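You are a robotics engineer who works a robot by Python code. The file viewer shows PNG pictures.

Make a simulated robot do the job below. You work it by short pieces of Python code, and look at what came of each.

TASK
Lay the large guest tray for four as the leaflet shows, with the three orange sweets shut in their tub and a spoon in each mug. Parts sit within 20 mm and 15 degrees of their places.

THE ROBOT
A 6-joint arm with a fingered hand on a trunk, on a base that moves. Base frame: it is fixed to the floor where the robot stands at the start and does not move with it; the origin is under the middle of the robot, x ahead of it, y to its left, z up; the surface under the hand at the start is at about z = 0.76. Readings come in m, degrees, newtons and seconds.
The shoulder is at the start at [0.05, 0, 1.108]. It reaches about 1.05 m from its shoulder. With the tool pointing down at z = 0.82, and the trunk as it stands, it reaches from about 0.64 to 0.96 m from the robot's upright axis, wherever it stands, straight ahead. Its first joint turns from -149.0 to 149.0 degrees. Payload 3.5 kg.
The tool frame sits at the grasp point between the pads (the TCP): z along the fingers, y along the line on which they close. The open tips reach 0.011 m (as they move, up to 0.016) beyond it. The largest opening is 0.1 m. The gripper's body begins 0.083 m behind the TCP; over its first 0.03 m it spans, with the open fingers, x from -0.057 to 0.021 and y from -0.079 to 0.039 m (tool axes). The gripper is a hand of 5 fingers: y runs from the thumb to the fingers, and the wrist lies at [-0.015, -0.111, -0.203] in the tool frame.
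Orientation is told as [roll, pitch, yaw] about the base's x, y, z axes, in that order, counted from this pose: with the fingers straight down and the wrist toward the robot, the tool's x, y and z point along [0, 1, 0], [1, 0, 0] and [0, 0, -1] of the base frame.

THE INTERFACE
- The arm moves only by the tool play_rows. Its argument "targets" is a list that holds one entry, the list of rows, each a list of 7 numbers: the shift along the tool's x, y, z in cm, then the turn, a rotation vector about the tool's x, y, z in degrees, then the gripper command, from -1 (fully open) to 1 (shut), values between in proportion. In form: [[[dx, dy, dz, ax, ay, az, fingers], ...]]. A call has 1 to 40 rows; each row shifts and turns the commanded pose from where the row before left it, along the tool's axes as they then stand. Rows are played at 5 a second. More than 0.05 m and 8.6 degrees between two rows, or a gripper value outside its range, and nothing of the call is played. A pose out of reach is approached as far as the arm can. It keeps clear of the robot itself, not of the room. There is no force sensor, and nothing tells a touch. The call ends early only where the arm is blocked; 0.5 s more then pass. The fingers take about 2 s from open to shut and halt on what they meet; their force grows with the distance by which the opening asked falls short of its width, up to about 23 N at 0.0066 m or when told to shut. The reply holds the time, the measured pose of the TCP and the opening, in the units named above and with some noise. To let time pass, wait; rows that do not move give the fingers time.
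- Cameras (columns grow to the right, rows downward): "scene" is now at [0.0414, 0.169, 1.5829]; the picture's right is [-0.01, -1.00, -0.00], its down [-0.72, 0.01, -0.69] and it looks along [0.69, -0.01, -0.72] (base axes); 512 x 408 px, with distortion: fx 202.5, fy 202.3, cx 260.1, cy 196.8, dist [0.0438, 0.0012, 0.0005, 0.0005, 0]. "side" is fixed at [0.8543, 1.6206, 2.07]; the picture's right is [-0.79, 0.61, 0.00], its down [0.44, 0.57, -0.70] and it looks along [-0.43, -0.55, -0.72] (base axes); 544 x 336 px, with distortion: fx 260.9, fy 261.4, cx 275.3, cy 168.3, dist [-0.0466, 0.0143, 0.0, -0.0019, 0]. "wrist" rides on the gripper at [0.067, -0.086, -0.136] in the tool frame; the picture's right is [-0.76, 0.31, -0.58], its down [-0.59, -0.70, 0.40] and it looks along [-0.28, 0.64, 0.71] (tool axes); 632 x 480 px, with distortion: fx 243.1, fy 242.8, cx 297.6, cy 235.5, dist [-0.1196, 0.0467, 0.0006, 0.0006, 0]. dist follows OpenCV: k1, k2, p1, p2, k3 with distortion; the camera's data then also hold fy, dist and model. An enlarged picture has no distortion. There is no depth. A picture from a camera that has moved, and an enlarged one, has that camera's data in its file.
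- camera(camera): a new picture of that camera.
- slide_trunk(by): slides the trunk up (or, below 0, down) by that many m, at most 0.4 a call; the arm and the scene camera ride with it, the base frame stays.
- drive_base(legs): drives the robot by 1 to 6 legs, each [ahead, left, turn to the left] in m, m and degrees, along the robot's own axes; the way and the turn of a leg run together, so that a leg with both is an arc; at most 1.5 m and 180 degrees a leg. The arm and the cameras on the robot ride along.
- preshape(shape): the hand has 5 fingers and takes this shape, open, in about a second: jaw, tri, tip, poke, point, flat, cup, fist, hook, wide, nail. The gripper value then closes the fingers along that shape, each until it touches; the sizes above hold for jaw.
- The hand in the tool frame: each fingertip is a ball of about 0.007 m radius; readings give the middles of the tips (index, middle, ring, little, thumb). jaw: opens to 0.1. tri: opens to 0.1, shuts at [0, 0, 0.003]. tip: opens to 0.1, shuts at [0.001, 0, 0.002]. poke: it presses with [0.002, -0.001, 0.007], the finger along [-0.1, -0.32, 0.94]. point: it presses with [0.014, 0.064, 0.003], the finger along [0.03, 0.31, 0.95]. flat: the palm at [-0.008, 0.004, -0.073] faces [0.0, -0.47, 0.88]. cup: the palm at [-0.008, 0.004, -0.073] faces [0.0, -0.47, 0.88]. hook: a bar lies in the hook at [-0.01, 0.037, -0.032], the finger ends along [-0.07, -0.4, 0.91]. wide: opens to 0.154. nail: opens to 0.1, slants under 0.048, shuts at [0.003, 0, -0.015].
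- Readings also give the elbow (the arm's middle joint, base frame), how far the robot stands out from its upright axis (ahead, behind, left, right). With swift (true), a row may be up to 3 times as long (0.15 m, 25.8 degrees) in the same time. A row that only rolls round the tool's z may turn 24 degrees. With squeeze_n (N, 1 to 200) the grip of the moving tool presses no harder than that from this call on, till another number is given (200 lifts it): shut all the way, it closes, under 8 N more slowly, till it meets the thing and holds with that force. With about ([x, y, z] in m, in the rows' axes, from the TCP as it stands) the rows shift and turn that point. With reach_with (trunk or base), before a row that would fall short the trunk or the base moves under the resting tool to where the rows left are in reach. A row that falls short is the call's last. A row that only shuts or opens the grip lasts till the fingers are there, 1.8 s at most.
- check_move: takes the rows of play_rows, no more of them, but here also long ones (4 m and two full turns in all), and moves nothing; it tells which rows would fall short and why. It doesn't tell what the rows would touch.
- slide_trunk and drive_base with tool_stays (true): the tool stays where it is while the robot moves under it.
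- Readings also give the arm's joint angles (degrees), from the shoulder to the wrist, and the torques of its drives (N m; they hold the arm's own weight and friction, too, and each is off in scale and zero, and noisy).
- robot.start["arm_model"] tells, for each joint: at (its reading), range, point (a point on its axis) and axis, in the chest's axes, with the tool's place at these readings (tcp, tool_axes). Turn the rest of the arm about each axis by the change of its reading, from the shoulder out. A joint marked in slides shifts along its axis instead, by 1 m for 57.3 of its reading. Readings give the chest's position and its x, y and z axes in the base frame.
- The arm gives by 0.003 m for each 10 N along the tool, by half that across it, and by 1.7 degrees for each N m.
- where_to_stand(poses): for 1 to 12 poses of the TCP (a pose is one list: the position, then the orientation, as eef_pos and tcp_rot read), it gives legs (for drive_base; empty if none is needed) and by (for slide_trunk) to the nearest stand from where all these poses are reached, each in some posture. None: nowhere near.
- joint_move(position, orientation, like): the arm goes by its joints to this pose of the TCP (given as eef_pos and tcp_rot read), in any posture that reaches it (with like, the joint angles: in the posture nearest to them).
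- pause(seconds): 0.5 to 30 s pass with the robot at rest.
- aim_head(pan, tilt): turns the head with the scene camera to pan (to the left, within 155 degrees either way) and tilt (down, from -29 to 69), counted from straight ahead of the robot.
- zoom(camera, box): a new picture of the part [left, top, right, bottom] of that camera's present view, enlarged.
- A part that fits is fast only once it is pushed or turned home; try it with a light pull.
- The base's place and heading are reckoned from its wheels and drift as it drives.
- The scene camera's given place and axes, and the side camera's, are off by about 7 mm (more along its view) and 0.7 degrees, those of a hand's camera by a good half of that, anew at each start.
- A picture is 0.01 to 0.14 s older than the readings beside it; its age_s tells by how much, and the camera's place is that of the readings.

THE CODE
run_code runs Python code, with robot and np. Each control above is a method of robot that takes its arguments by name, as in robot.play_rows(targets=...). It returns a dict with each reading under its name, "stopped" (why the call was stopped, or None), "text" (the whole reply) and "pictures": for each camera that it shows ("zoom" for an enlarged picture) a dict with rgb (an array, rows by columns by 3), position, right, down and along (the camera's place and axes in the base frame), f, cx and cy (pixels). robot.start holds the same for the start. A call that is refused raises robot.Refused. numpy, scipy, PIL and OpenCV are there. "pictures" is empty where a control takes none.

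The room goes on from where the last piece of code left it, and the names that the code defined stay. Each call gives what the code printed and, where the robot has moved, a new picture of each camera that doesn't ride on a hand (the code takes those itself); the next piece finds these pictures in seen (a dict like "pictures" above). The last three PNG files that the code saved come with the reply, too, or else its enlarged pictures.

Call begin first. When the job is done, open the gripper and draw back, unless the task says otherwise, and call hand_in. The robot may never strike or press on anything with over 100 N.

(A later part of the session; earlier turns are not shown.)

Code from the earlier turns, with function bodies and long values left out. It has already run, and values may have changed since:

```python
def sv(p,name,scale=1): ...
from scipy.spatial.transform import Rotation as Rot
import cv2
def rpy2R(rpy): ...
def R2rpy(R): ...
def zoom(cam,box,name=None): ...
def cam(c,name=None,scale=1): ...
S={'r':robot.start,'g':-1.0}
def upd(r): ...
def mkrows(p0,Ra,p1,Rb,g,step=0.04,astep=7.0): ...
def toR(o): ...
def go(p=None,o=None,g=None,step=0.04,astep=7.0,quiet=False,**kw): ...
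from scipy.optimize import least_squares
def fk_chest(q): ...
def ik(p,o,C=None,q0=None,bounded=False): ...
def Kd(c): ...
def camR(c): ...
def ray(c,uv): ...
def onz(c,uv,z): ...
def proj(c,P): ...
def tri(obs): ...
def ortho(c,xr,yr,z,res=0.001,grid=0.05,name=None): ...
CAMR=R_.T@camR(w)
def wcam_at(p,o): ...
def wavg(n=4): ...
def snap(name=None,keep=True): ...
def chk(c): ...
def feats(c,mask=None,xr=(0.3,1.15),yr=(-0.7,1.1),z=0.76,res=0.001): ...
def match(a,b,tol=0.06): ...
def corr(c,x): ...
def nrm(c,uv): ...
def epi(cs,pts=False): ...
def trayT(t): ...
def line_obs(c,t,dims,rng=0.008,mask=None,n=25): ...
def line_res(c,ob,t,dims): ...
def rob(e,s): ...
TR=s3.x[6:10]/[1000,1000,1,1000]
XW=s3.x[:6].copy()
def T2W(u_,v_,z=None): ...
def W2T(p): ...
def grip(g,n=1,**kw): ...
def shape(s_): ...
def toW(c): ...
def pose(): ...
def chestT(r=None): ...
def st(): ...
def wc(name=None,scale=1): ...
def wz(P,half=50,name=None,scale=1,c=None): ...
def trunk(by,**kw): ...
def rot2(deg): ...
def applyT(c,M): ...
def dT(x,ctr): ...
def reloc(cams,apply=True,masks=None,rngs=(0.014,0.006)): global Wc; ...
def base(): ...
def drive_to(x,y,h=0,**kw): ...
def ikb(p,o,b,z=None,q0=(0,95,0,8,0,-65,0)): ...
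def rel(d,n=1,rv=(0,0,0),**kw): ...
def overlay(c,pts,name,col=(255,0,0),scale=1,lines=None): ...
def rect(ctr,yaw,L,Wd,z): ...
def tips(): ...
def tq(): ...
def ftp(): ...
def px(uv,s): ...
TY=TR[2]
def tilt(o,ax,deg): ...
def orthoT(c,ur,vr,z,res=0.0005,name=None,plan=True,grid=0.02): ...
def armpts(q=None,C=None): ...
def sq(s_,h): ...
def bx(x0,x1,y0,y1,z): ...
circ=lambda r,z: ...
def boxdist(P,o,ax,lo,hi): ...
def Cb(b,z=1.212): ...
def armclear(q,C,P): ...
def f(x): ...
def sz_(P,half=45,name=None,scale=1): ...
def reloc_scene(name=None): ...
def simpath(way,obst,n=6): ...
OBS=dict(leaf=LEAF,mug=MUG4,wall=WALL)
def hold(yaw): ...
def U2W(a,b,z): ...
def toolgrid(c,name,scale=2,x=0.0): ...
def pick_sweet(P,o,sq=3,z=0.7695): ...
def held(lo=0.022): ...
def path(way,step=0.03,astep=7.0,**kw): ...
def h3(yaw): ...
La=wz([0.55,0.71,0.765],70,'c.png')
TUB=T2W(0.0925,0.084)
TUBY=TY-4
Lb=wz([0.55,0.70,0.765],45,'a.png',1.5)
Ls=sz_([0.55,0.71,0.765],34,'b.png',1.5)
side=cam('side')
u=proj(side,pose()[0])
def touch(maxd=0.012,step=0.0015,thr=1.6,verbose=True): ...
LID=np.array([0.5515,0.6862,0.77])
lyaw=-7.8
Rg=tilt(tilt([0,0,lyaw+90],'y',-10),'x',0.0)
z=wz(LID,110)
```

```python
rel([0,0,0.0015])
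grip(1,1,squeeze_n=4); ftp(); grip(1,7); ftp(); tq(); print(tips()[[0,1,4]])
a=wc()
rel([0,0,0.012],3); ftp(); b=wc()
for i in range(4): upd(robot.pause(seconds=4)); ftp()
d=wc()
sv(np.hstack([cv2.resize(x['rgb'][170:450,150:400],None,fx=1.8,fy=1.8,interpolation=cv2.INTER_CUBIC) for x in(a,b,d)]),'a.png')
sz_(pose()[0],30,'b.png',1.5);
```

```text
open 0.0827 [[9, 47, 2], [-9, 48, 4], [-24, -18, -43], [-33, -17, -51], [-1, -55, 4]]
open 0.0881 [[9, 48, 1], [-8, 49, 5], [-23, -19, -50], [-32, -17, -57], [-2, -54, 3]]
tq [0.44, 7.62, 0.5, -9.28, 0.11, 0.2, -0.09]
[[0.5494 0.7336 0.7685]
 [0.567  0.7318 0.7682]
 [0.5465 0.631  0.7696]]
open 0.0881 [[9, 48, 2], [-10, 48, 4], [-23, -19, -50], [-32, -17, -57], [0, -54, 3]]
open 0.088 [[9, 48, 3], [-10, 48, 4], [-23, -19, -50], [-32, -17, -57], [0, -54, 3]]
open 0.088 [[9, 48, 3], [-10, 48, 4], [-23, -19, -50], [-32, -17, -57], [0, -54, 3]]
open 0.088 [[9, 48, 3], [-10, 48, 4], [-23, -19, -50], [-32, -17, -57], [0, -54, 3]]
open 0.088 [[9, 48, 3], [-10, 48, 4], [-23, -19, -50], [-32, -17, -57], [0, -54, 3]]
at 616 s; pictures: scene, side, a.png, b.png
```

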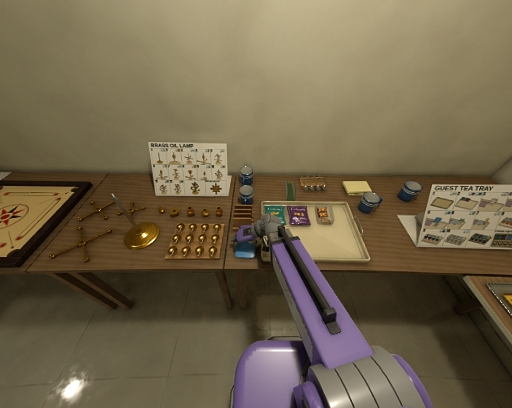

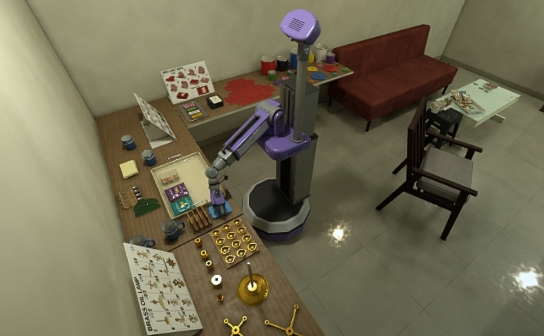

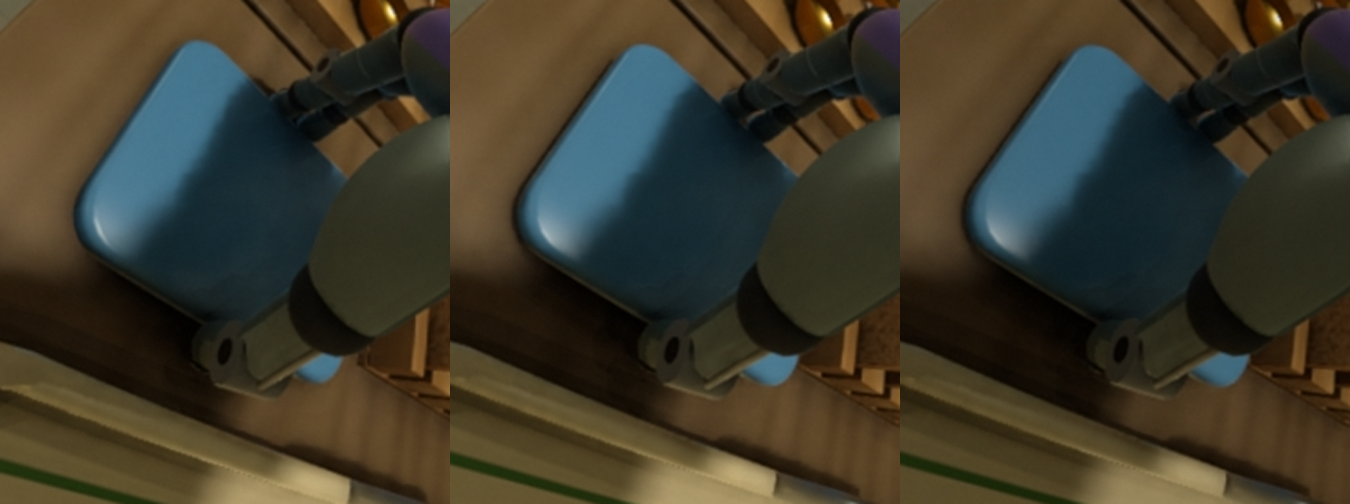

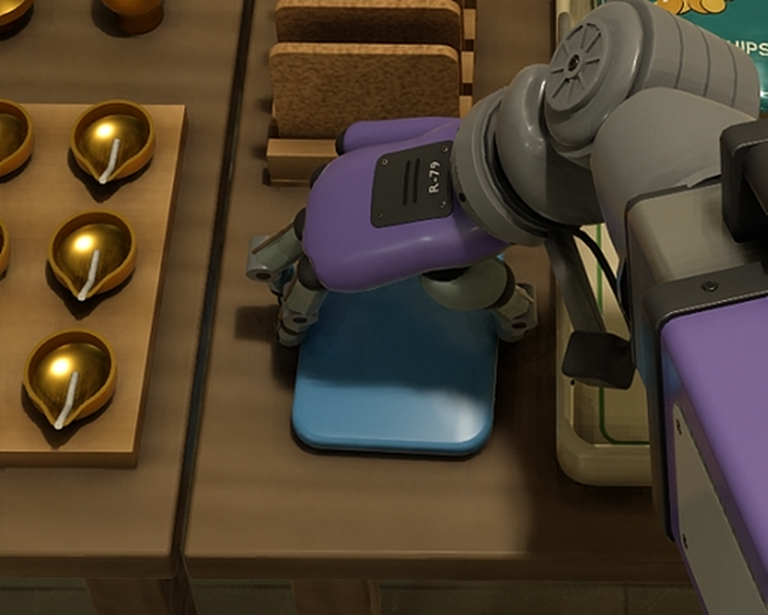

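```python
def hl(yaw): return tilt([0,0,yaw],'y',-10)
Rp=hl(TUBY+90); 
tp=U2W(-0.003,0,0.84)
way=[([0.545,0.686,0.845],Rg),([0.56,0.50,0.845],Rg),([0.62,0.32,0.842],Rp),(tp,Rp)]
if simpath(way+[(U2W(-0.003,0,0.815),Rp)],OBS): path(way,step=0.025)
ftp(); c=wc(); reloc([c],apply=False); p,R=pose()
z=wz(U2W(0,0,0.82),105)
overlay(z,[],'a.png',scale=2,lines=[rect(TUB,TUBY,0.118,0.083,0.812)])
orthoT(z,[0.02,0.17],[0.0,0.17],p[2]-0.004,0.00022,'b.png',grid=0.01)
sz_(U2W(0,0,0.82),30,'c.png',1.5);
```

```text
path ok True end q [  24.1   79.4    0.    14.    38.   -85.7 -118.1] {'leaf': 0.24, 'mug': 0.367, 'wall': 0.28}
t 621.4 pos [0.6969 0.2618 0.8411] rpy [-9.8  0.  80.9] open 0.0876 J [24.2, 81.5, 0.0, 13.7, 37.9, -87.4, -116.7] chest [-0.015  0.501  1.149]
open 0.0876 [[9, 48, 3], [-10, 48, 4], [-23, -19, -50], [-32, -17, -57], [-1, -55, 3]]
reloc [-1.14 -3.89 -0.31] inliers R,L,back,front [0, 1, 4, 3] of 8 med 0.06
at 621 s; pictures: scene, side, a.png, b.png, c.png
```

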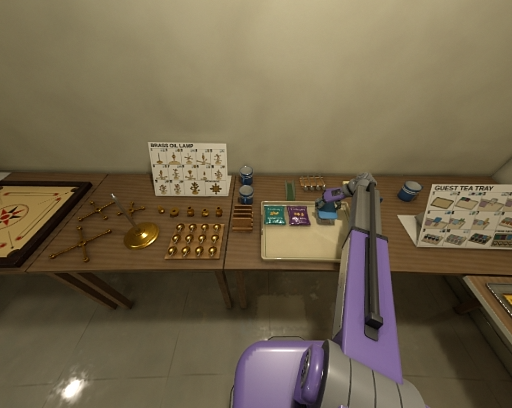

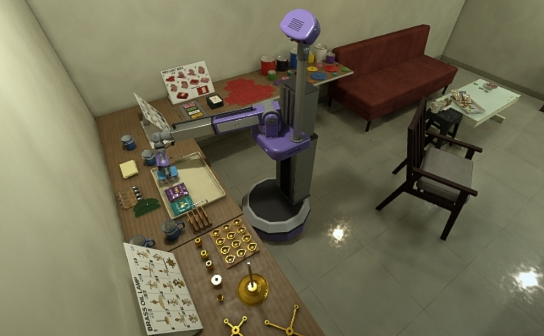

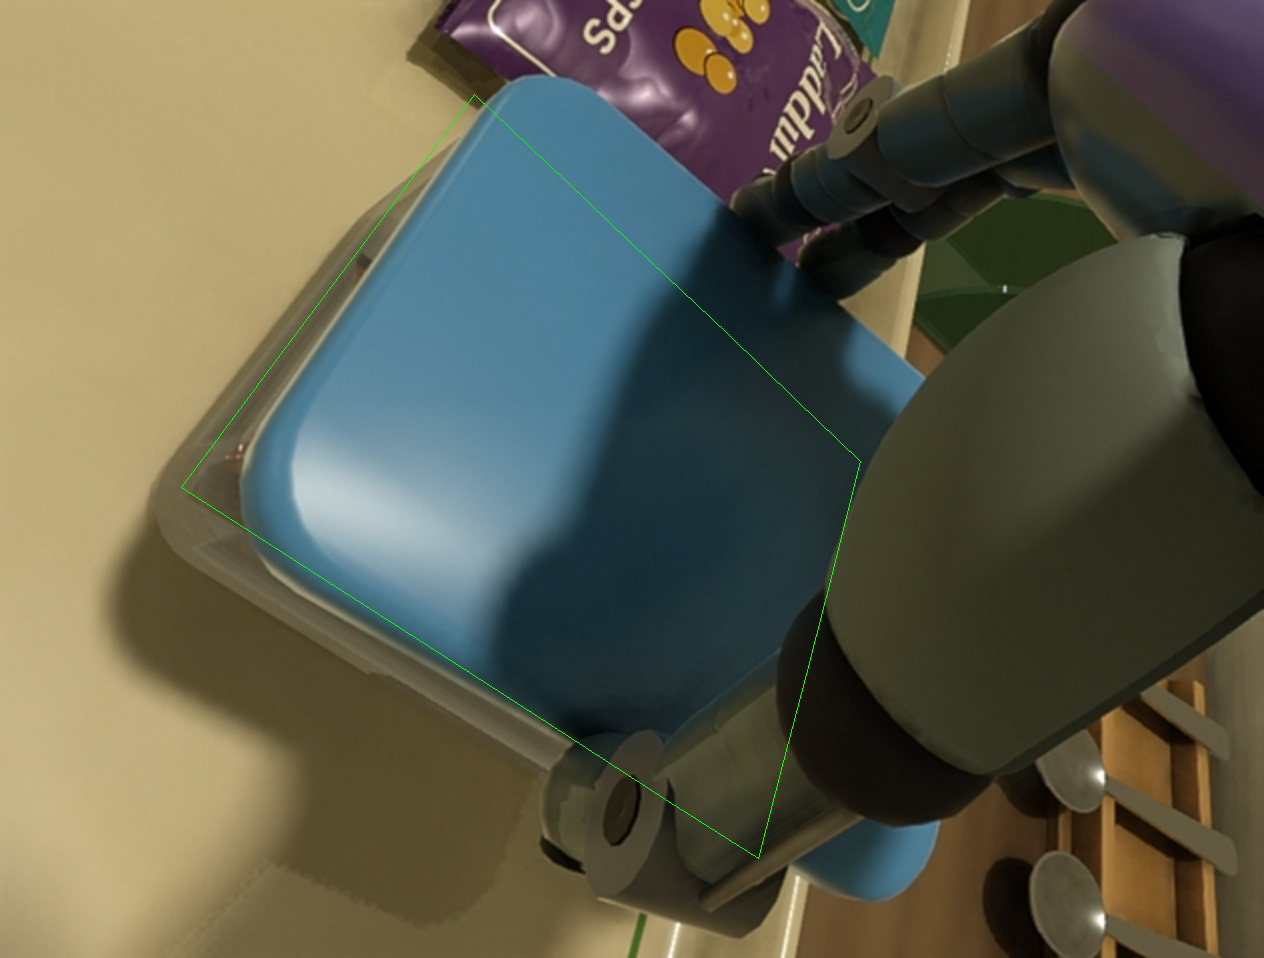

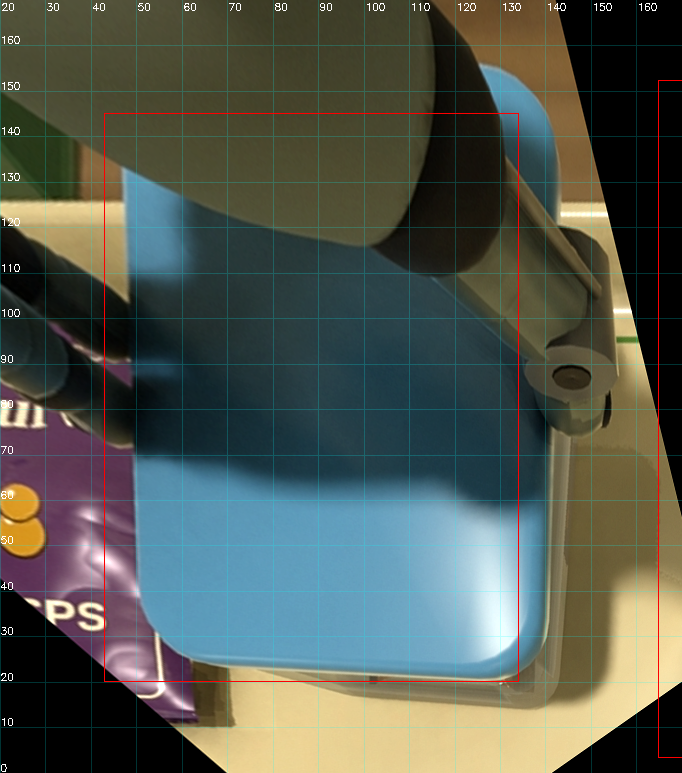

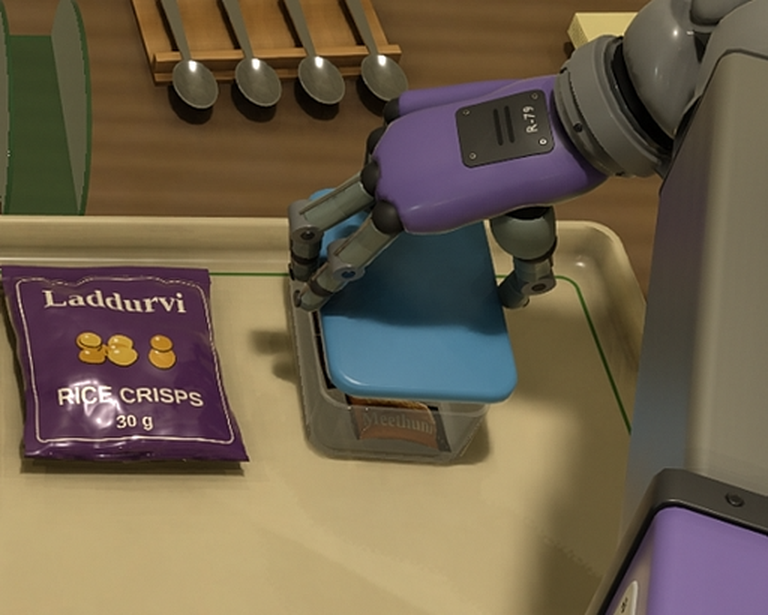

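```python
from scipy.spatial import ConvexHull
def rrect(Wd,L,r,n=10):
    P=[]
    for k,(sx,sy) in enumerate([(1,1),(-1,1),(-1,-1),(1,-1)]):
        for a in np.linspace(0,np.pi/2,n)+k*np.pi/2: P.append([sx*(L/2-r)+r*np.cos(a),sy*(Wd/2-r)+r*np.sin(a)])
    return np.array(P)
def lidmodel(Wd,L,r,h,e=0.003):
    out=[]
    for ins,z in [(0,0),(0,h-e),(e*0.13,h-e*0.5),(e*0.5,h-e*0.13),(e,h)]:
        q=rrect(Wd-2*ins,L-2*ins,r-ins); out.append(np.c_[q,np.full(len(q),z)])
    return np.vstack(out)
def bluecontour(c,show=False):
    im=cv2.GaussianBlur(c['rgb'],(0,0),0.7).astype(float); R_,G_,B_=im[...,0],im[...,1],im[...,2]
    m=((B_-R_)/(B_+R_+8)>0.13)&(B_>G_*0.98)&(G_>R_*1.2)
    m=cv2.morphologyEx(m.astype(np.uint8),cv2.MORPH_OPEN,np.ones((5,5),np.uint8))
    cn,_=cv2.findContours(m,cv2.RETR_EXTERNAL,cv2.CHAIN_APPROX_NONE); cn=max(cn,key=cv2.contourArea)[:,0,:]
    Hh,Ww=m.shape; ok=(cn[:,0]>2)&(cn[:,1]>2)&(cn[:,0]<Ww-3)&(cn[:,1]<Hh-3)
    return cn[ok][::3].astype(float)
def hulldist(uv,pts):
    h=ConvexHull(uv); return (pts@h.equations[:,:2].T+h.equations[:,2]).max(1)
def posed(M,x): return M@Rot.from_euler('xyz',x[3:6],degrees=True).as_matrix().T+np.array(x[:3])
def silres(c,pts,P):
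    return (hulldist(proj(c,P),pts)+0.5)*np.linalg.norm(P.mean(0)-c['position'])/c['f']*1000
obs=[(cc,bluecontour(cc)) for cc in (La,Lb,Ls)]
def f(x):
    P=posed(lidmodel(x[3]/1000,x[4]/1000,x[5]/1000,x[6]/1000),[x[0]/1000,x[1]/1000,0.76,0,0,x[2]])
    return np.concatenate([silres(cc,pt,P+np.array([x[7+2*i],x[8+2*i],0])/1000) for i,(cc,pt) in enumerate(obs)]+[x[7:]*1.5])
s_=least_squares(f,np.r_[551,703.5,-6,90.5,124,13,8,np.zeros(6)],loss='cauchy',f_scale=0.4); print(s_.x,np.median(np.abs(s_.fun)))
LD=s_.x[3:7]/1000; LM=lidmodel(*LD)
zs=sz_(U2W(0,0,0.82),30)
def fitlid(obs,x0):
    def f(x):
        P=posed(LM,[*(x[:3]/1000),*x[3:6]]); 
        return np.concatenate([silres(cc,pt,P+(x[6:9]/1000 if i else 0)) for i,(cc,pt) in enumerate(obs)]+[x[6:9]*0.7])
    s_=least_squares(f,np.r_[np.array(x0[:3])*1000,x0[3:],0,0,0],loss='cauchy',f_scale=1.5); s_=least_squares(f,s_.x,loss='cauchy',f_scale=0.3)
    x=np.r_[s_.x[:3]/1000,s_.x[3:6]]; ims=[]
    for i,(cc,pt) in enumerate(obs):
        im=cc['rgb'].copy(); uv=proj(cc,posed(LM,x)+(s_.x[6:9]/1000 if i else 0)); cv2.polylines(im,[uv[ConvexHull(uv).vertices].round().astype(np.int32)],True,(255,255,0),1)
        for q in pt: im[int(q[1]),int(q[0])]=(255,0,0)
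        ims.append(cv2.resize(im,(632,480)))
    sv(np.hstack(ims),'a.png'); print('lid',W2T(x[:3])*1000,x[3:]-[0,0,TY],'2nd cam shift',s_.x[6:9],np.median(np.abs(s_.fun))); return x
xl=fitlid([(z,bluecontour(z)),(zs,bluecontour(zs))],[*U2W(0,0,0.83),0,0,TUBY])
```

```text
[552.0691 705.2902  -5.9176  91.4824 126.3146  15.3225   6.2951  -0.9857  -1.2179   0.0191   6.5463   1.4233   0.0462] 0.16914044173829348
lid [92.3672 88.9427 62.1503] [ 2.1753 -4.2942 -2.3017] 2nd cam shift [-0.0643 -5.5635 -1.5711] 0.3728526919923204
at 621 s; pictures: a.png
```

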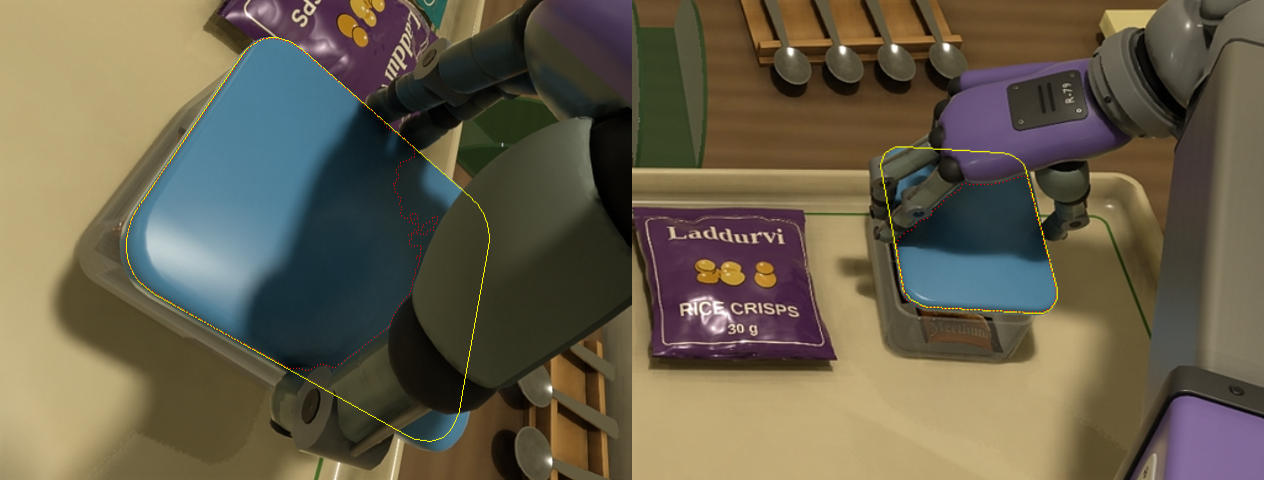

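```python
def bluecontour(c,dark=True,thr=0.06):
    im=cv2.GaussianBlur(c['rgb'],(0,0),0.6).astype(float); R_,G_,B_=im[...,0],im[...,1],im[...,2]
    m=((B_-R_)/(B_+R_+6)>thr)&(G_>R_*1.1)&(B_>G_*0.85)
    m=cv2.morphologyEx(m.astype(np.uint8),cv2.MORPH_OPEN,np.ones((5,5),np.uint8))
    cn,_=cv2.findContours(m,cv2.RETR_EXTERNAL,cv2.CHAIN_APPROX_NONE)
    keep=[]
    for q in cn:
        mm=np.zeros(m.shape,np.uint8); cv2.drawContours(mm,[q],-1,1,-1)
        if mm.sum()>150 and np.percentile(B_[mm>0],90)>90: keep.append(q[:,0,:])
    cn=np.vstack(keep); Hh,Ww=m.shape; ok=(cn[:,0]>2)&(cn[:,1]>2)&(cn[:,0]<Ww-3)&(cn[:,1]<Hh-3)
    if dark:
        o=(1-m).astype(float); ro=cv2.blur(R_*o,(9,9))/(cv2.blur(o,(9,9))+1e-6); ok&=ro[cn[:,1],cn[:,0]]>62
    return cn[ok][::2].astype(float)
obs=[(cc,bluecontour(cc,False)) for cc in (La,Lb,Ls)]
def f(x):
    P=posed(lidmodel(x[3]/1000,x[4]/1000,x[5]/1000,x[6]/1000),[x[0]/1000,x[1]/1000,0.76,0,0,x[2]])
    return np.concatenate([silres(cc,pt,P+np.array([x[7+2*i],x[8+2*i],0])/1000) for i,(cc,pt) in enumerate(obs)]+[x[7:]*0.5])
s_=least_squares(f,np.r_[551,703.5,-6,90.5,124,13,8,np.zeros(6)],loss='cauchy',f_scale=0.4); print(s_.x,np.median(np.abs(s_.fun)))
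LD=np.array([0.0908,0.1255,0.015,0.008]); LM=lidmodel(*LD)
zw=wz(U2W(0,0,0.83),115)
xl=fitlid([(zw,bluecontour(zw)),(zs,bluecontour(zs))],[*U2W(0,0,0.83),0,-4,TUBY])
xl=fitlid([(zw,bluecontour(zw))],xl)
```

```text
Traceback (most recent call last):
  File "code92", line 19, in <module>
    s_=least_squares(f,np.r_[551,703.5,-6,90.5,124,13,8,np.zeros(6)],loss='cauchy',f_scale=0.4); print(s_.x,np.median(np.abs(s_.fun)))
  File "code92", line 18, in f
    return np.concatenate([silres(cc,pt,P+np.array([x[7+2*i],x[8+2*i],0])/1000) for i,(cc,pt) in enumerate(obs)]+[x[7:]*0.5])
                           ~~~~~~^^^^^^^^^^^^^^^^^^^^^^^^^^^^^^^^^^^^^^^^^^^^^^
  File "code91", line 24, in silres
    return (hulldist(proj(c,P),pts)+0.5)*np.linalg.norm(P.mean(0)-c['position'])/c['f']*1000
            ~~~~~~~~^^^^^^^^^^^^^^^
  File "code91", line 21, in hulldist
    h=ConvexHull(uv); return (pts@h.equations[:,:2].T+h.equations[:,2]).max(1)
ValueError: Points cannot contain NaN
at 621 s; pictures: none, as the robot has not moved
```

```python
LD=np.array([0.0905,0.125,0.015,0.008]); LM=lidmodel(*LD)
zw=wz(U2W(0,0,0.83),115)
xl=fitlid([(zw,bluecontour(zw))],[*U2W(0,0,0.83),0,-4,TUBY])
xl=fitlid([(zw,bluecontour(zw)),(zs,bluecontour(zs))],xl)
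```

```text
lid [94.4591 87.5531 64.7183] [ 0.1564 -5.0198 -2.9993] 2nd cam shift [0. 0. 0.] 0.13396716675747128
lid [94.4947 87.4485 64.8422] [-0.0108 -4.7263 -2.8404] 2nd cam shift [-2.5782 -0.613   0.0667] 0.19272305733081946
at 621 s; pictures: a.png
```

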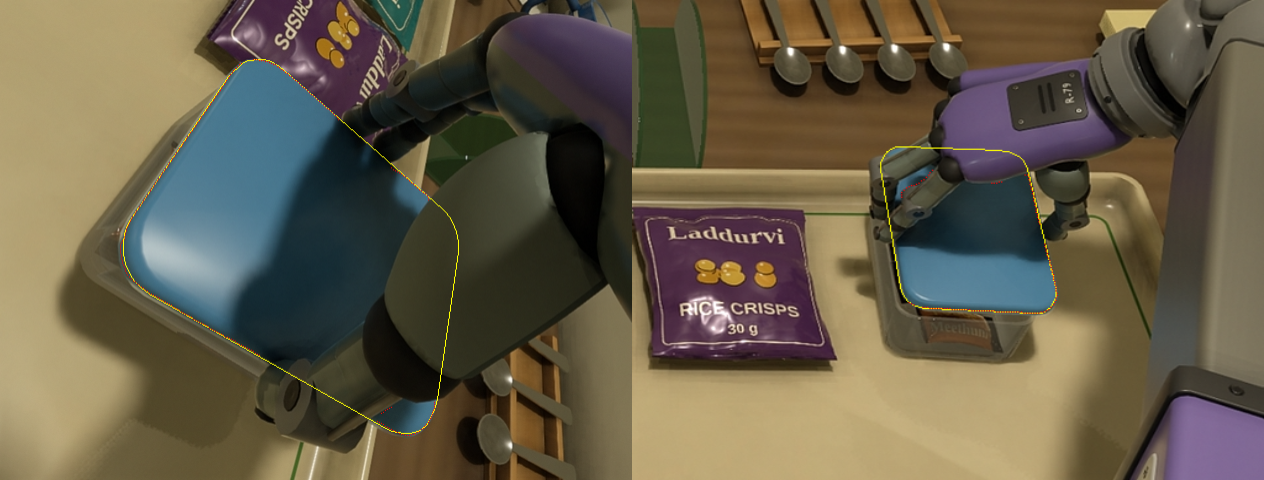

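```python
def T4(p,R): M=np.eye(4); M[:3,:3]=R; M[:3,3]=p; return M
def campose_tool(c):
    R=camR(c)@Rot.from_rotvec(np.radians(XW[3:6])).as_matrix().T@CAMR.T
    return c['position']-camR(c)@(XW[:3]/1000)-R@np.array([0.0665,-0.0869,-0.1360]),R
p,R=pose(); print(p,campose_tool(zw)[0],R2rpy(R),R2rpy(campose_tool(zw)[1]))
pm=(p+campose_tool(zw)[0])/2
LinH=np.linalg.inv(T4(pm,campose_tool(zw)[1]))@T4(xl[:3],Rot.from_euler('xyz',xl[3:],degrees=True).as_matrix())
def hand_for(obj,P,rpy):
    M=T4(P,Rot.from_euler('xyz',rpy,degrees=True).as_matrix())@np.linalg.inv(obj); return M[:3,3],M[:3,:3]
p1,R1=hand_for(LinH,U2W(0,0.10,0.85),[0,0,TUBY]); print(ik(p1,R1))
p2,R2=hand_for(LinH,U2W(-0.13,0.08,0.85),[0,0,TUBY]); print(ik(p2,R2))
go(p1,R1,step=0.02); c1=wc(); reloc([c1],apply=False); t1=wz(U2W(0,0,0.80),95)
go(p2,R2,step=0.02); c2=wc(); reloc([c2],apply=False); t2=wz(U2W(0,0,0.80),95); ftp()
sv(np.hstack([t1['rgb'],t2['rgb']]),'a.png')
sv(np.hstack([orthoT(cc,[0.03,0.16],[0.01,0.16],0.812,0.0002,grid=0.01,plan=False) for cc in(t1,t2)]),'b.png')
```

```text
[0.6969 0.2618 0.8411] [0.6963 0.2633 0.84  ] [-9.8    0.    80.934] [-10.0477  -0.2217  80.9123]
(array([  21.4,   84. ,    0. ,   19.6,   37. ,  -90.4, -109.3]), False)
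(array([  12.6,   83.6,    0. ,   16.9,   37.7,  -84.8, -102.5]), np.True_)
t 622.9 pos [0.7899 0.2512 0.8582] rpy [-5.6  0.4 79.8] open 0.0876 J [21.4, 83.9, 0.0, 19.2, 36.7, -90.0, -109.6] chest [-0.015  0.501  1.149]
reloc [ -2.72 -19.51   0.05] inliers R,L,back,front [0, 0, 13, 0] of 13 med 0.02
t 625.0 pos [0.7935 0.3818 0.8596] rpy [-5.4 -0.6 79.8] open 0.0876 J [12.7, 83.5, 0.0, 16.8, 38.2, -84.7, -102.8] chest [-0.015  0.501  1.149]
reloc [-1.09 -0.44  0.25] inliers R,L,back,front [0, 19, 5, 0] of 24 med 0.08
open 0.0876 [[9, 48, 3], [-10, 48, 4], [-23, -19, -50], [-32, -17, -57], [-1, -55, 3]]
at 625 s; pictures: scene, side, a.png, b.png
```

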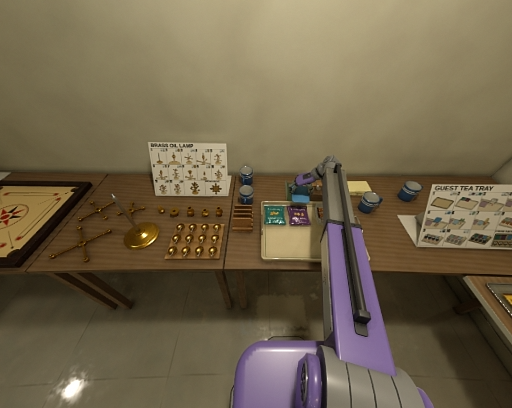

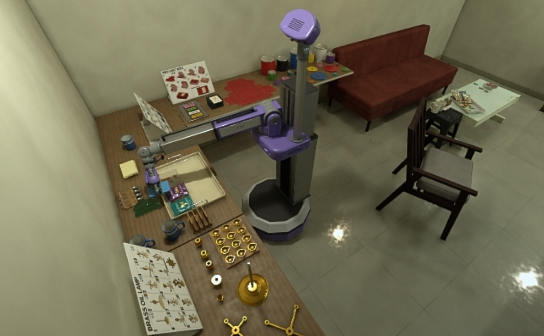

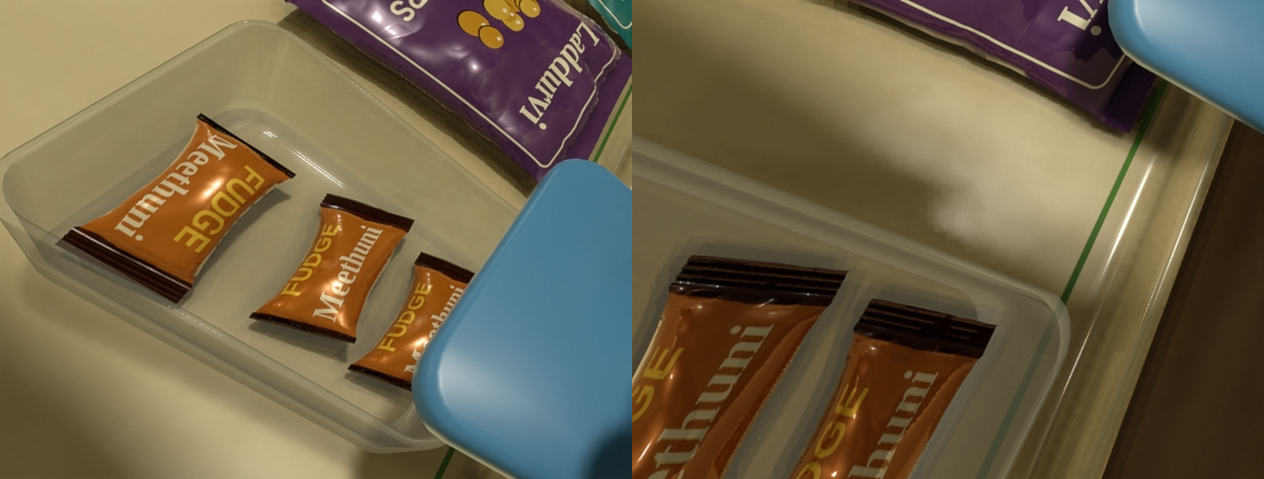

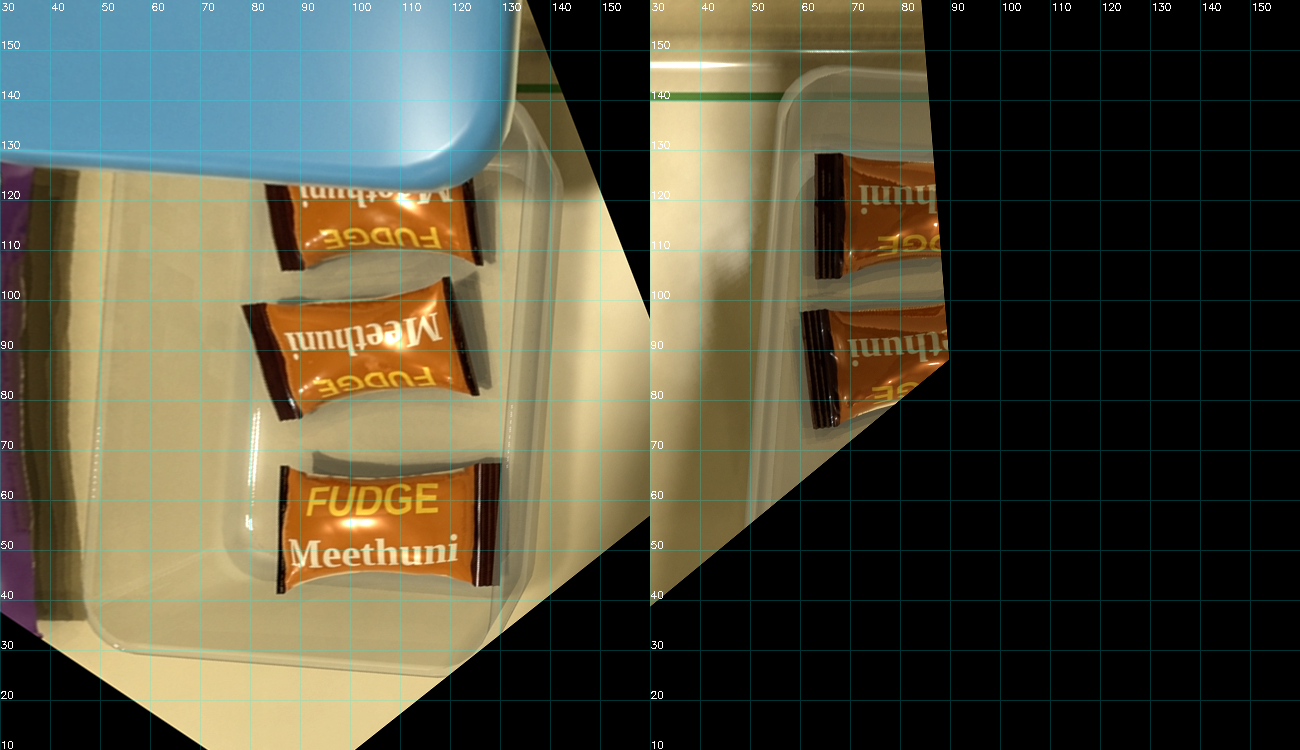

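```python
TUB=T2W(0.0926,0.0858); TUBY=TY-4.3
p1,R1=hand_for(LinH,U2W(0,0.03,0.85),[0,0,TUBY]); go(p1,R1,step=0.02)
p1,R1=hand_for(LinH,U2W(0,0,0.822),[0,0,TUBY]); go(p1,R1,step=0.01)
def lidnow(x0):
    zw=wz(np.array(x0[:3]),115); return fitlid([(zw,bluecontour(zw))],x0)
xl=lidnow([*U2W(0,0,0.822),0,0,TUBY])
e=U2W(0,0,0.822)-xl[:3]; e[2]=0; print(e, TUBY-xl[5])
p,R=pose(); dR=R.T@Rot.from_euler('z',TUBY-xl[5],degrees=True).as_matrix()@R
rel(e,1,rv=np.degrees(Rot.from_matrix(dR).as_rotvec()))
xl=lidnow([*U2W(0,0,0.822),0,0,TUBY]); st(); tq()
```

```text
t 627.5 pos [0.7256 0.2591 0.8596] rpy [-5.2 -0.2 79.2] open 0.0876 J [23.0, 83.4, 0.0, 15.8, 36.8, -90.9, -110.4] chest [-0.015  0.501  1.149]
t 629.0 pos [0.6957 0.264  0.8307] rpy [-5.2 -0.2 79.2] open 0.0876 J [23.8, 81.0, 0.0, 14.4, 36.7, -89.3, -112.5] chest [-0.015  0.501  1.149]
lid [90.8938 85.0142 50.2181] [ 5.2856  0.6169 -4.4858] 2nd cam shift [0. 0. 0.] 0.14332029042544037
[ 0.0006 -0.0018  0.    ] 0.18578017589968
Traceback (most recent call last):
  File "code91", line 36, in fitlid
    s_=least_squares(f,np.r_[np.array(x0[:3])*1000,x0[3:],0,0,0],loss='cauchy',f_scale=1.5); s_=least_squares(f,s_.x,loss='cauchy',f_scale=0.3)
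  File "code91", line 35, in f
    return np.concatenate([silres(cc,pt,P+(x[6:9]/1000 if i else 0)) for i,(cc,pt) in enumerate(obs)]+[x[6:9]*0.7])
                           ~~~~~~^^^^^^^^^^^^^^^^^^^^^^^^^^^^^^^^^^^
  File "code91", line 24, in silres
    return (hulldist(proj(c,P),pts)+0.5)*np.linalg.norm(P.mean(0)-c['position'])/c['f']*1000
            ~~~~~~~~^^^^^^^^^^^^^^^
  File "code91", line 21, in hulldist
    h=ConvexHull(uv); return (pts@h.equations[:,:2].T+h.equations[:,2]).max(1)
ValueError: Points cannot contain NaN
at 630 s; pictures: scene, side, a.png
```

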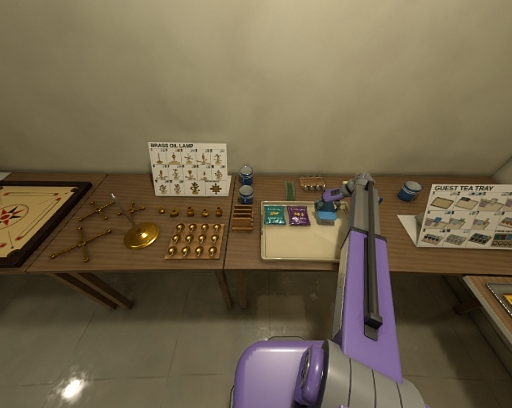

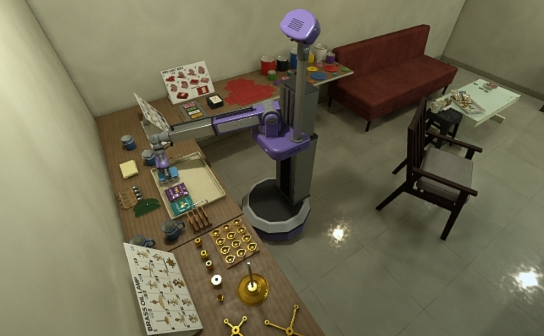

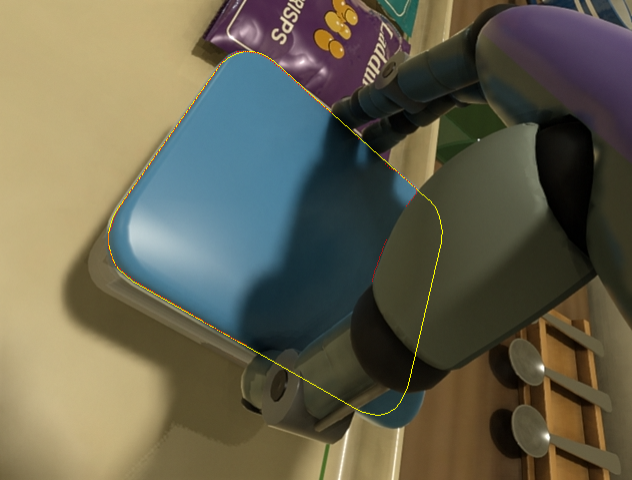

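```python
def bluecontour(c,dark=True,thr=0.06):
    im=cv2.GaussianBlur(c['rgb'],(0,0),0.6).astype(float); R_,G_,B_=im[...,0],im[...,1],im[...,2]
    m=((B_-R_)/(B_+R_+6)>thr)&(G_>R_*1.1)&(B_>G_*0.85)
    m=cv2.morphologyEx(m.astype(np.uint8),cv2.MORPH_OPEN,np.ones((5,5),np.uint8))
    cn,_=cv2.findContours(m,cv2.RETR_EXTERNAL,cv2.CHAIN_APPROX_NONE)
    cn=np.vstack([q[:,0,:] for q in cn if cv2.contourArea(q)>150]); Hh,Ww=m.shape; ok=(cn[:,0]>2)&(cn[:,1]>2)&(cn[:,0]<Ww-3)&(cn[:,1]<Hh-3)
    o=(1-m).astype(float); ro=cv2.blur(R_*o,(9,9))/(cv2.blur(o,(9,9))+1e-6); ok&=ro[cn[:,1],cn[:,0]]>55
    return cn[ok][::2].astype(float)
def fitlid(c,x0,name='a.png'):
    pt=bluecontour(c); x0=np.r_[np.array(x0[:3])*1000,x0[3:]]
    pt=pt[np.abs(silres(c,pt,posed(LM,[*(x0[:3]/1000),*x0[3:]])))<5]
    f=lambda d:np.r_[silres(c,pt,posed(LM,[*((x0+d)[:3]/1000),*(x0+d)[3:]])),d*0.05]
    s_=least_squares(f,np.zeros(6),loss='cauchy',f_scale=1.0,bounds=(-12,12)); s_=least_squares(f,s_.x,loss='cauchy',f_scale=0.3,bounds=(-12,12))
    x=x0+s_.x; x[:3]/=1000
    im=c['rgb'].copy(); uv=proj(c,posed(LM,x)); cv2.polylines(im,[uv[ConvexHull(uv).vertices].round().astype(np.int32)],True,(255,255,0),1)
    for q in pt: im[int(q[1]),int(q[0])]=(255,0,0)
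    sv(im,name,1.5); print('lid',W2T(x[:3])*1000,x[3:]-[0,0,TY],np.median(np.abs(s_.fun))); return x
def lidnow(x0): return fitlid(wz(np.array(x0[:3]),115),x0)
xl=lidnow([*U2W(0,0,0.822),0,0,TUBY]); st()
```

```text
lid [94.9501 85.9826 55.3284] [ 0.3448 -0.373  -4.3494] 0.12423016876701541
t 629.5 pos [0.6957 0.2634 0.8318] rpy [-5.2 -0.2 79.2] open 0.0876 J [23.8, 81.0, 0.0, 14.5, 36.7, -89.4, -112.5] chest [-0.015  0.501  1.149]
at 630 s; pictures: a.png
```

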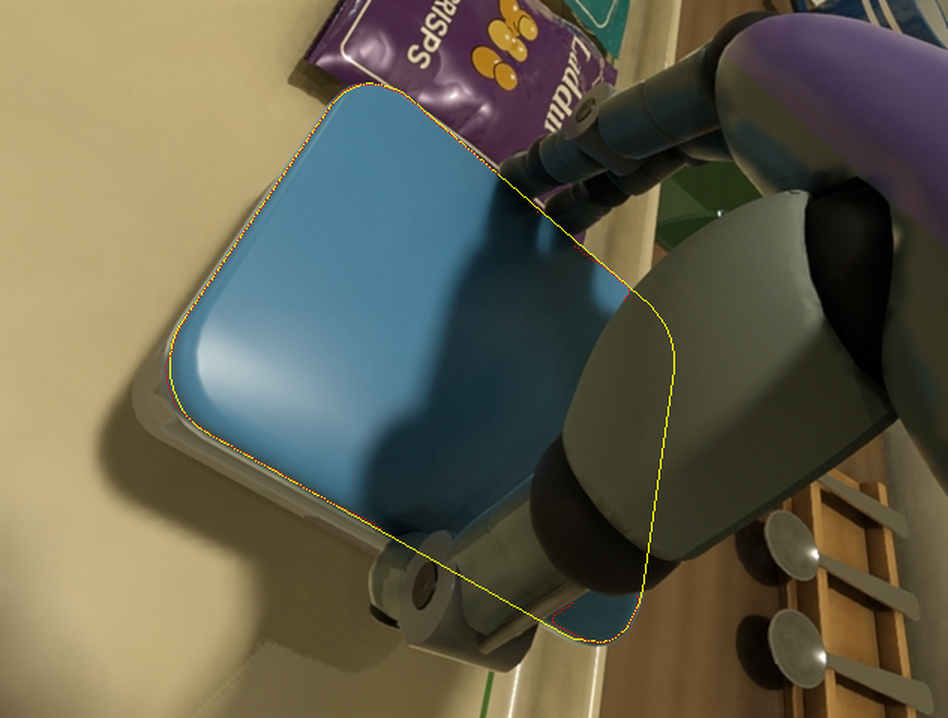

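```python
o_,u_,v_=trayT(TR)
rel(-u_*0.0024); rel([0,0,-0.005],2); tq()
xl=lidnow([*U2W(0,0,0.817),0,0,TUBY])
touch(0.018,step=0.0015,thr=1.5); ftp()
xl=lidnow([*U2W(0,0,pose()[0][2]-0.009),0,0,TUBY]); st()
sz_(U2W(0,0,0.81),30,'c.png',1.5);
```

```text
tq [-0.23, 14.37, 0.47, -5.93, 0.94, -0.14, -0.12]
lid [92.5951 86.4785 50.1036] [ 0.3963 -0.0253 -4.481 ] 0.1192211462099167
  cmd 0.8245 meas 0.8244 dtq -0.23 tq6 -0.12
  cmd 0.8230 meas 0.8230 dtq 0.16 tq6 -0.25
  cmd 0.8215 meas 0.8229 dtq 0.23 tq6 -0.12
  cmd 0.8200 meas 0.8204 dtq -0.14 tq6 -0.23
  cmd 0.8185 meas 0.8182 dtq -0.08 tq6 -0.18
  cmd 0.8170 meas 0.8177 dtq -0.34 tq6 -0.25
  cmd 0.8155 meas 0.8174 dtq -1.28 tq6 -0.11
  cmd 0.8140 meas 0.8169 dtq -2.32 tq6 -0.14
open 0.0876 [[9, 48, 3], [-10, 48, 4], [-23, -19, -50], [-32, -17, -57], [0, -54, 3]]
lid [93.9014 87.3664 41.064 ] [ 0.0404  0.2815 -4.718 ] 0.11606843347719653
t 635.7 pos [0.6958 0.2647 0.8169] rpy [-5.2 -0.1 79.2] open 0.0876 J [23.7, 79.8, 0.0, 14.6, 36.7, -88.3, -113.1] chest [-0.016  0.501  1.149]
at 636 s; pictures: scene, side, a.png, c.png
```

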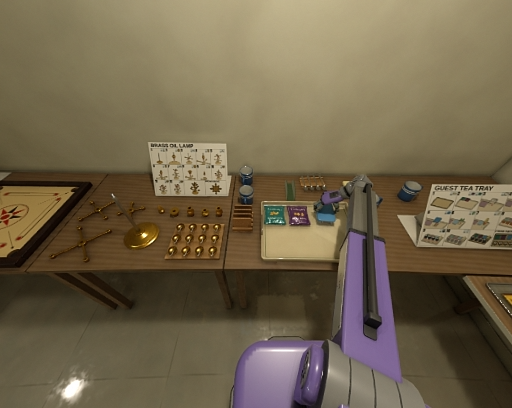

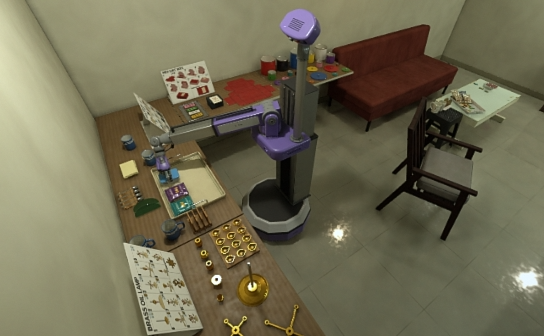

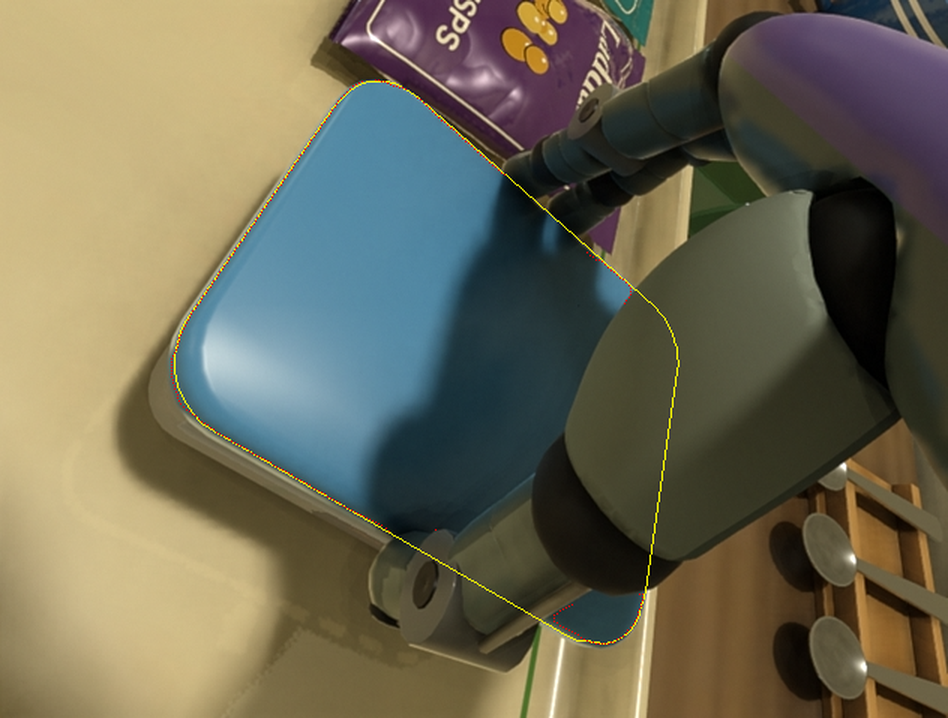

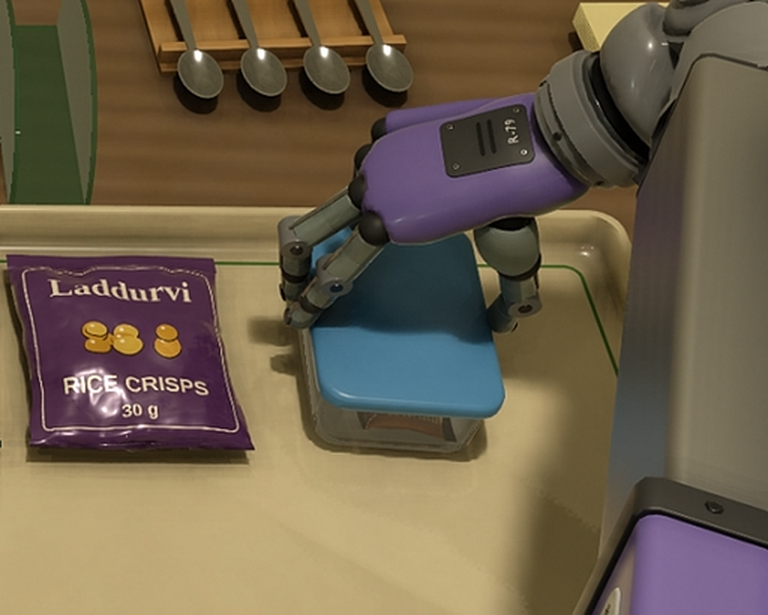

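```python
rel([0,0,0.002]); grip(-1,3); ftp(); rel([0,0,0.03],4)
xl0=lidnow([*U2W(0,0,0.808),0,0,TUBY])
grip(0.8,4,squeeze_n=200); ftp()
Rq=rpy2R([0,0,TUBY+90])
go(U2W(0,0,0.835),Rq,step=0.01); tq()
touch(0.015,step=0.002,thr=1.6); zc=pose()[0][2]
for i in range(6):
    r=rel([0,0,-0.002]); print(i,pose()[0][2].round(4),r['joint torques'],np.array(r['fingertips'])[[0,1,4],2])
    if r.get('stopped'): break
```

```text
open 0.0985 [[10, 55, 0], [-8, 57, 4], [-24, -17, -41], [-34, -16, -49], [0, -58, 2]]
lid [91.3325 85.6216 38.2299] [ 1.9211  0.4577 -4.4935] 0.14437449194665405
open 0.0111 [[8, 12, 3], [-8, 12, 4], [-24, -17, -41], [-34, -16, -49], [-1, -12, 4]]
t 643.1 pos [0.698  0.2581 0.8377] rpy [ 0.   0.1 80.9] open 0.0111 J [23.4, 81.7, 0.0, 15.7, 34.7, -94.3, -110.1] chest [-0.015  0.501  1.149]
tq [-0.59, 14.35, 0.35, -4.93, 0.99, -0.21, -0.01]
  cmd 0.8357 meas 0.8348 dtq 0.22 tq6 -0.24
  cmd 0.8337 meas 0.8336 dtq 0.23 tq6 -0.29
  cmd 0.8317 meas 0.8305 dtq 0.26 tq6 -0.26
  cmd 0.8297 meas 0.8289 dtq -0.03 tq6 -0.23
  cmd 0.8277 meas 0.8276 dtq -0.58 tq6 -0.17
  cmd 0.8257 meas 0.8274 dtq -2.31 tq6 -0.04
0 0.8271 [-0.09, 9.26, 0.51, -4.55, 0.05, 0.05, -0.17] [0.0034 0.0041 0.0035]
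1 0.8263 [-1.89, 8.25, 0.56, -4.65, 0.57, 0.16, -0.12] [0.0021 0.0031 0.001 ]
2 0.8253 [-0.38, 6.97, 0.39, -5.25, -0.89, 0.02, -0.21] [ 0.0028  0.0023 -0.0003]
3 0.8262 [0.28, 4.99, 0.23, -0.01, -1.4, 1.29, -0.42] [0.0045 0.0029 0.0016]
4 0.8257 [1.0, 1.47, 0.44, 0.96, -2.3, 1.54, -0.44] [0.0035 0.0045 0.0016]
5 0.8257 [1.92, -0.8, 0.3, 1.25, -3.18, 1.79, -0.43] [0.0035 0.0043 0.002 ]
at 650 s; pictures: scene, side, a.png
```

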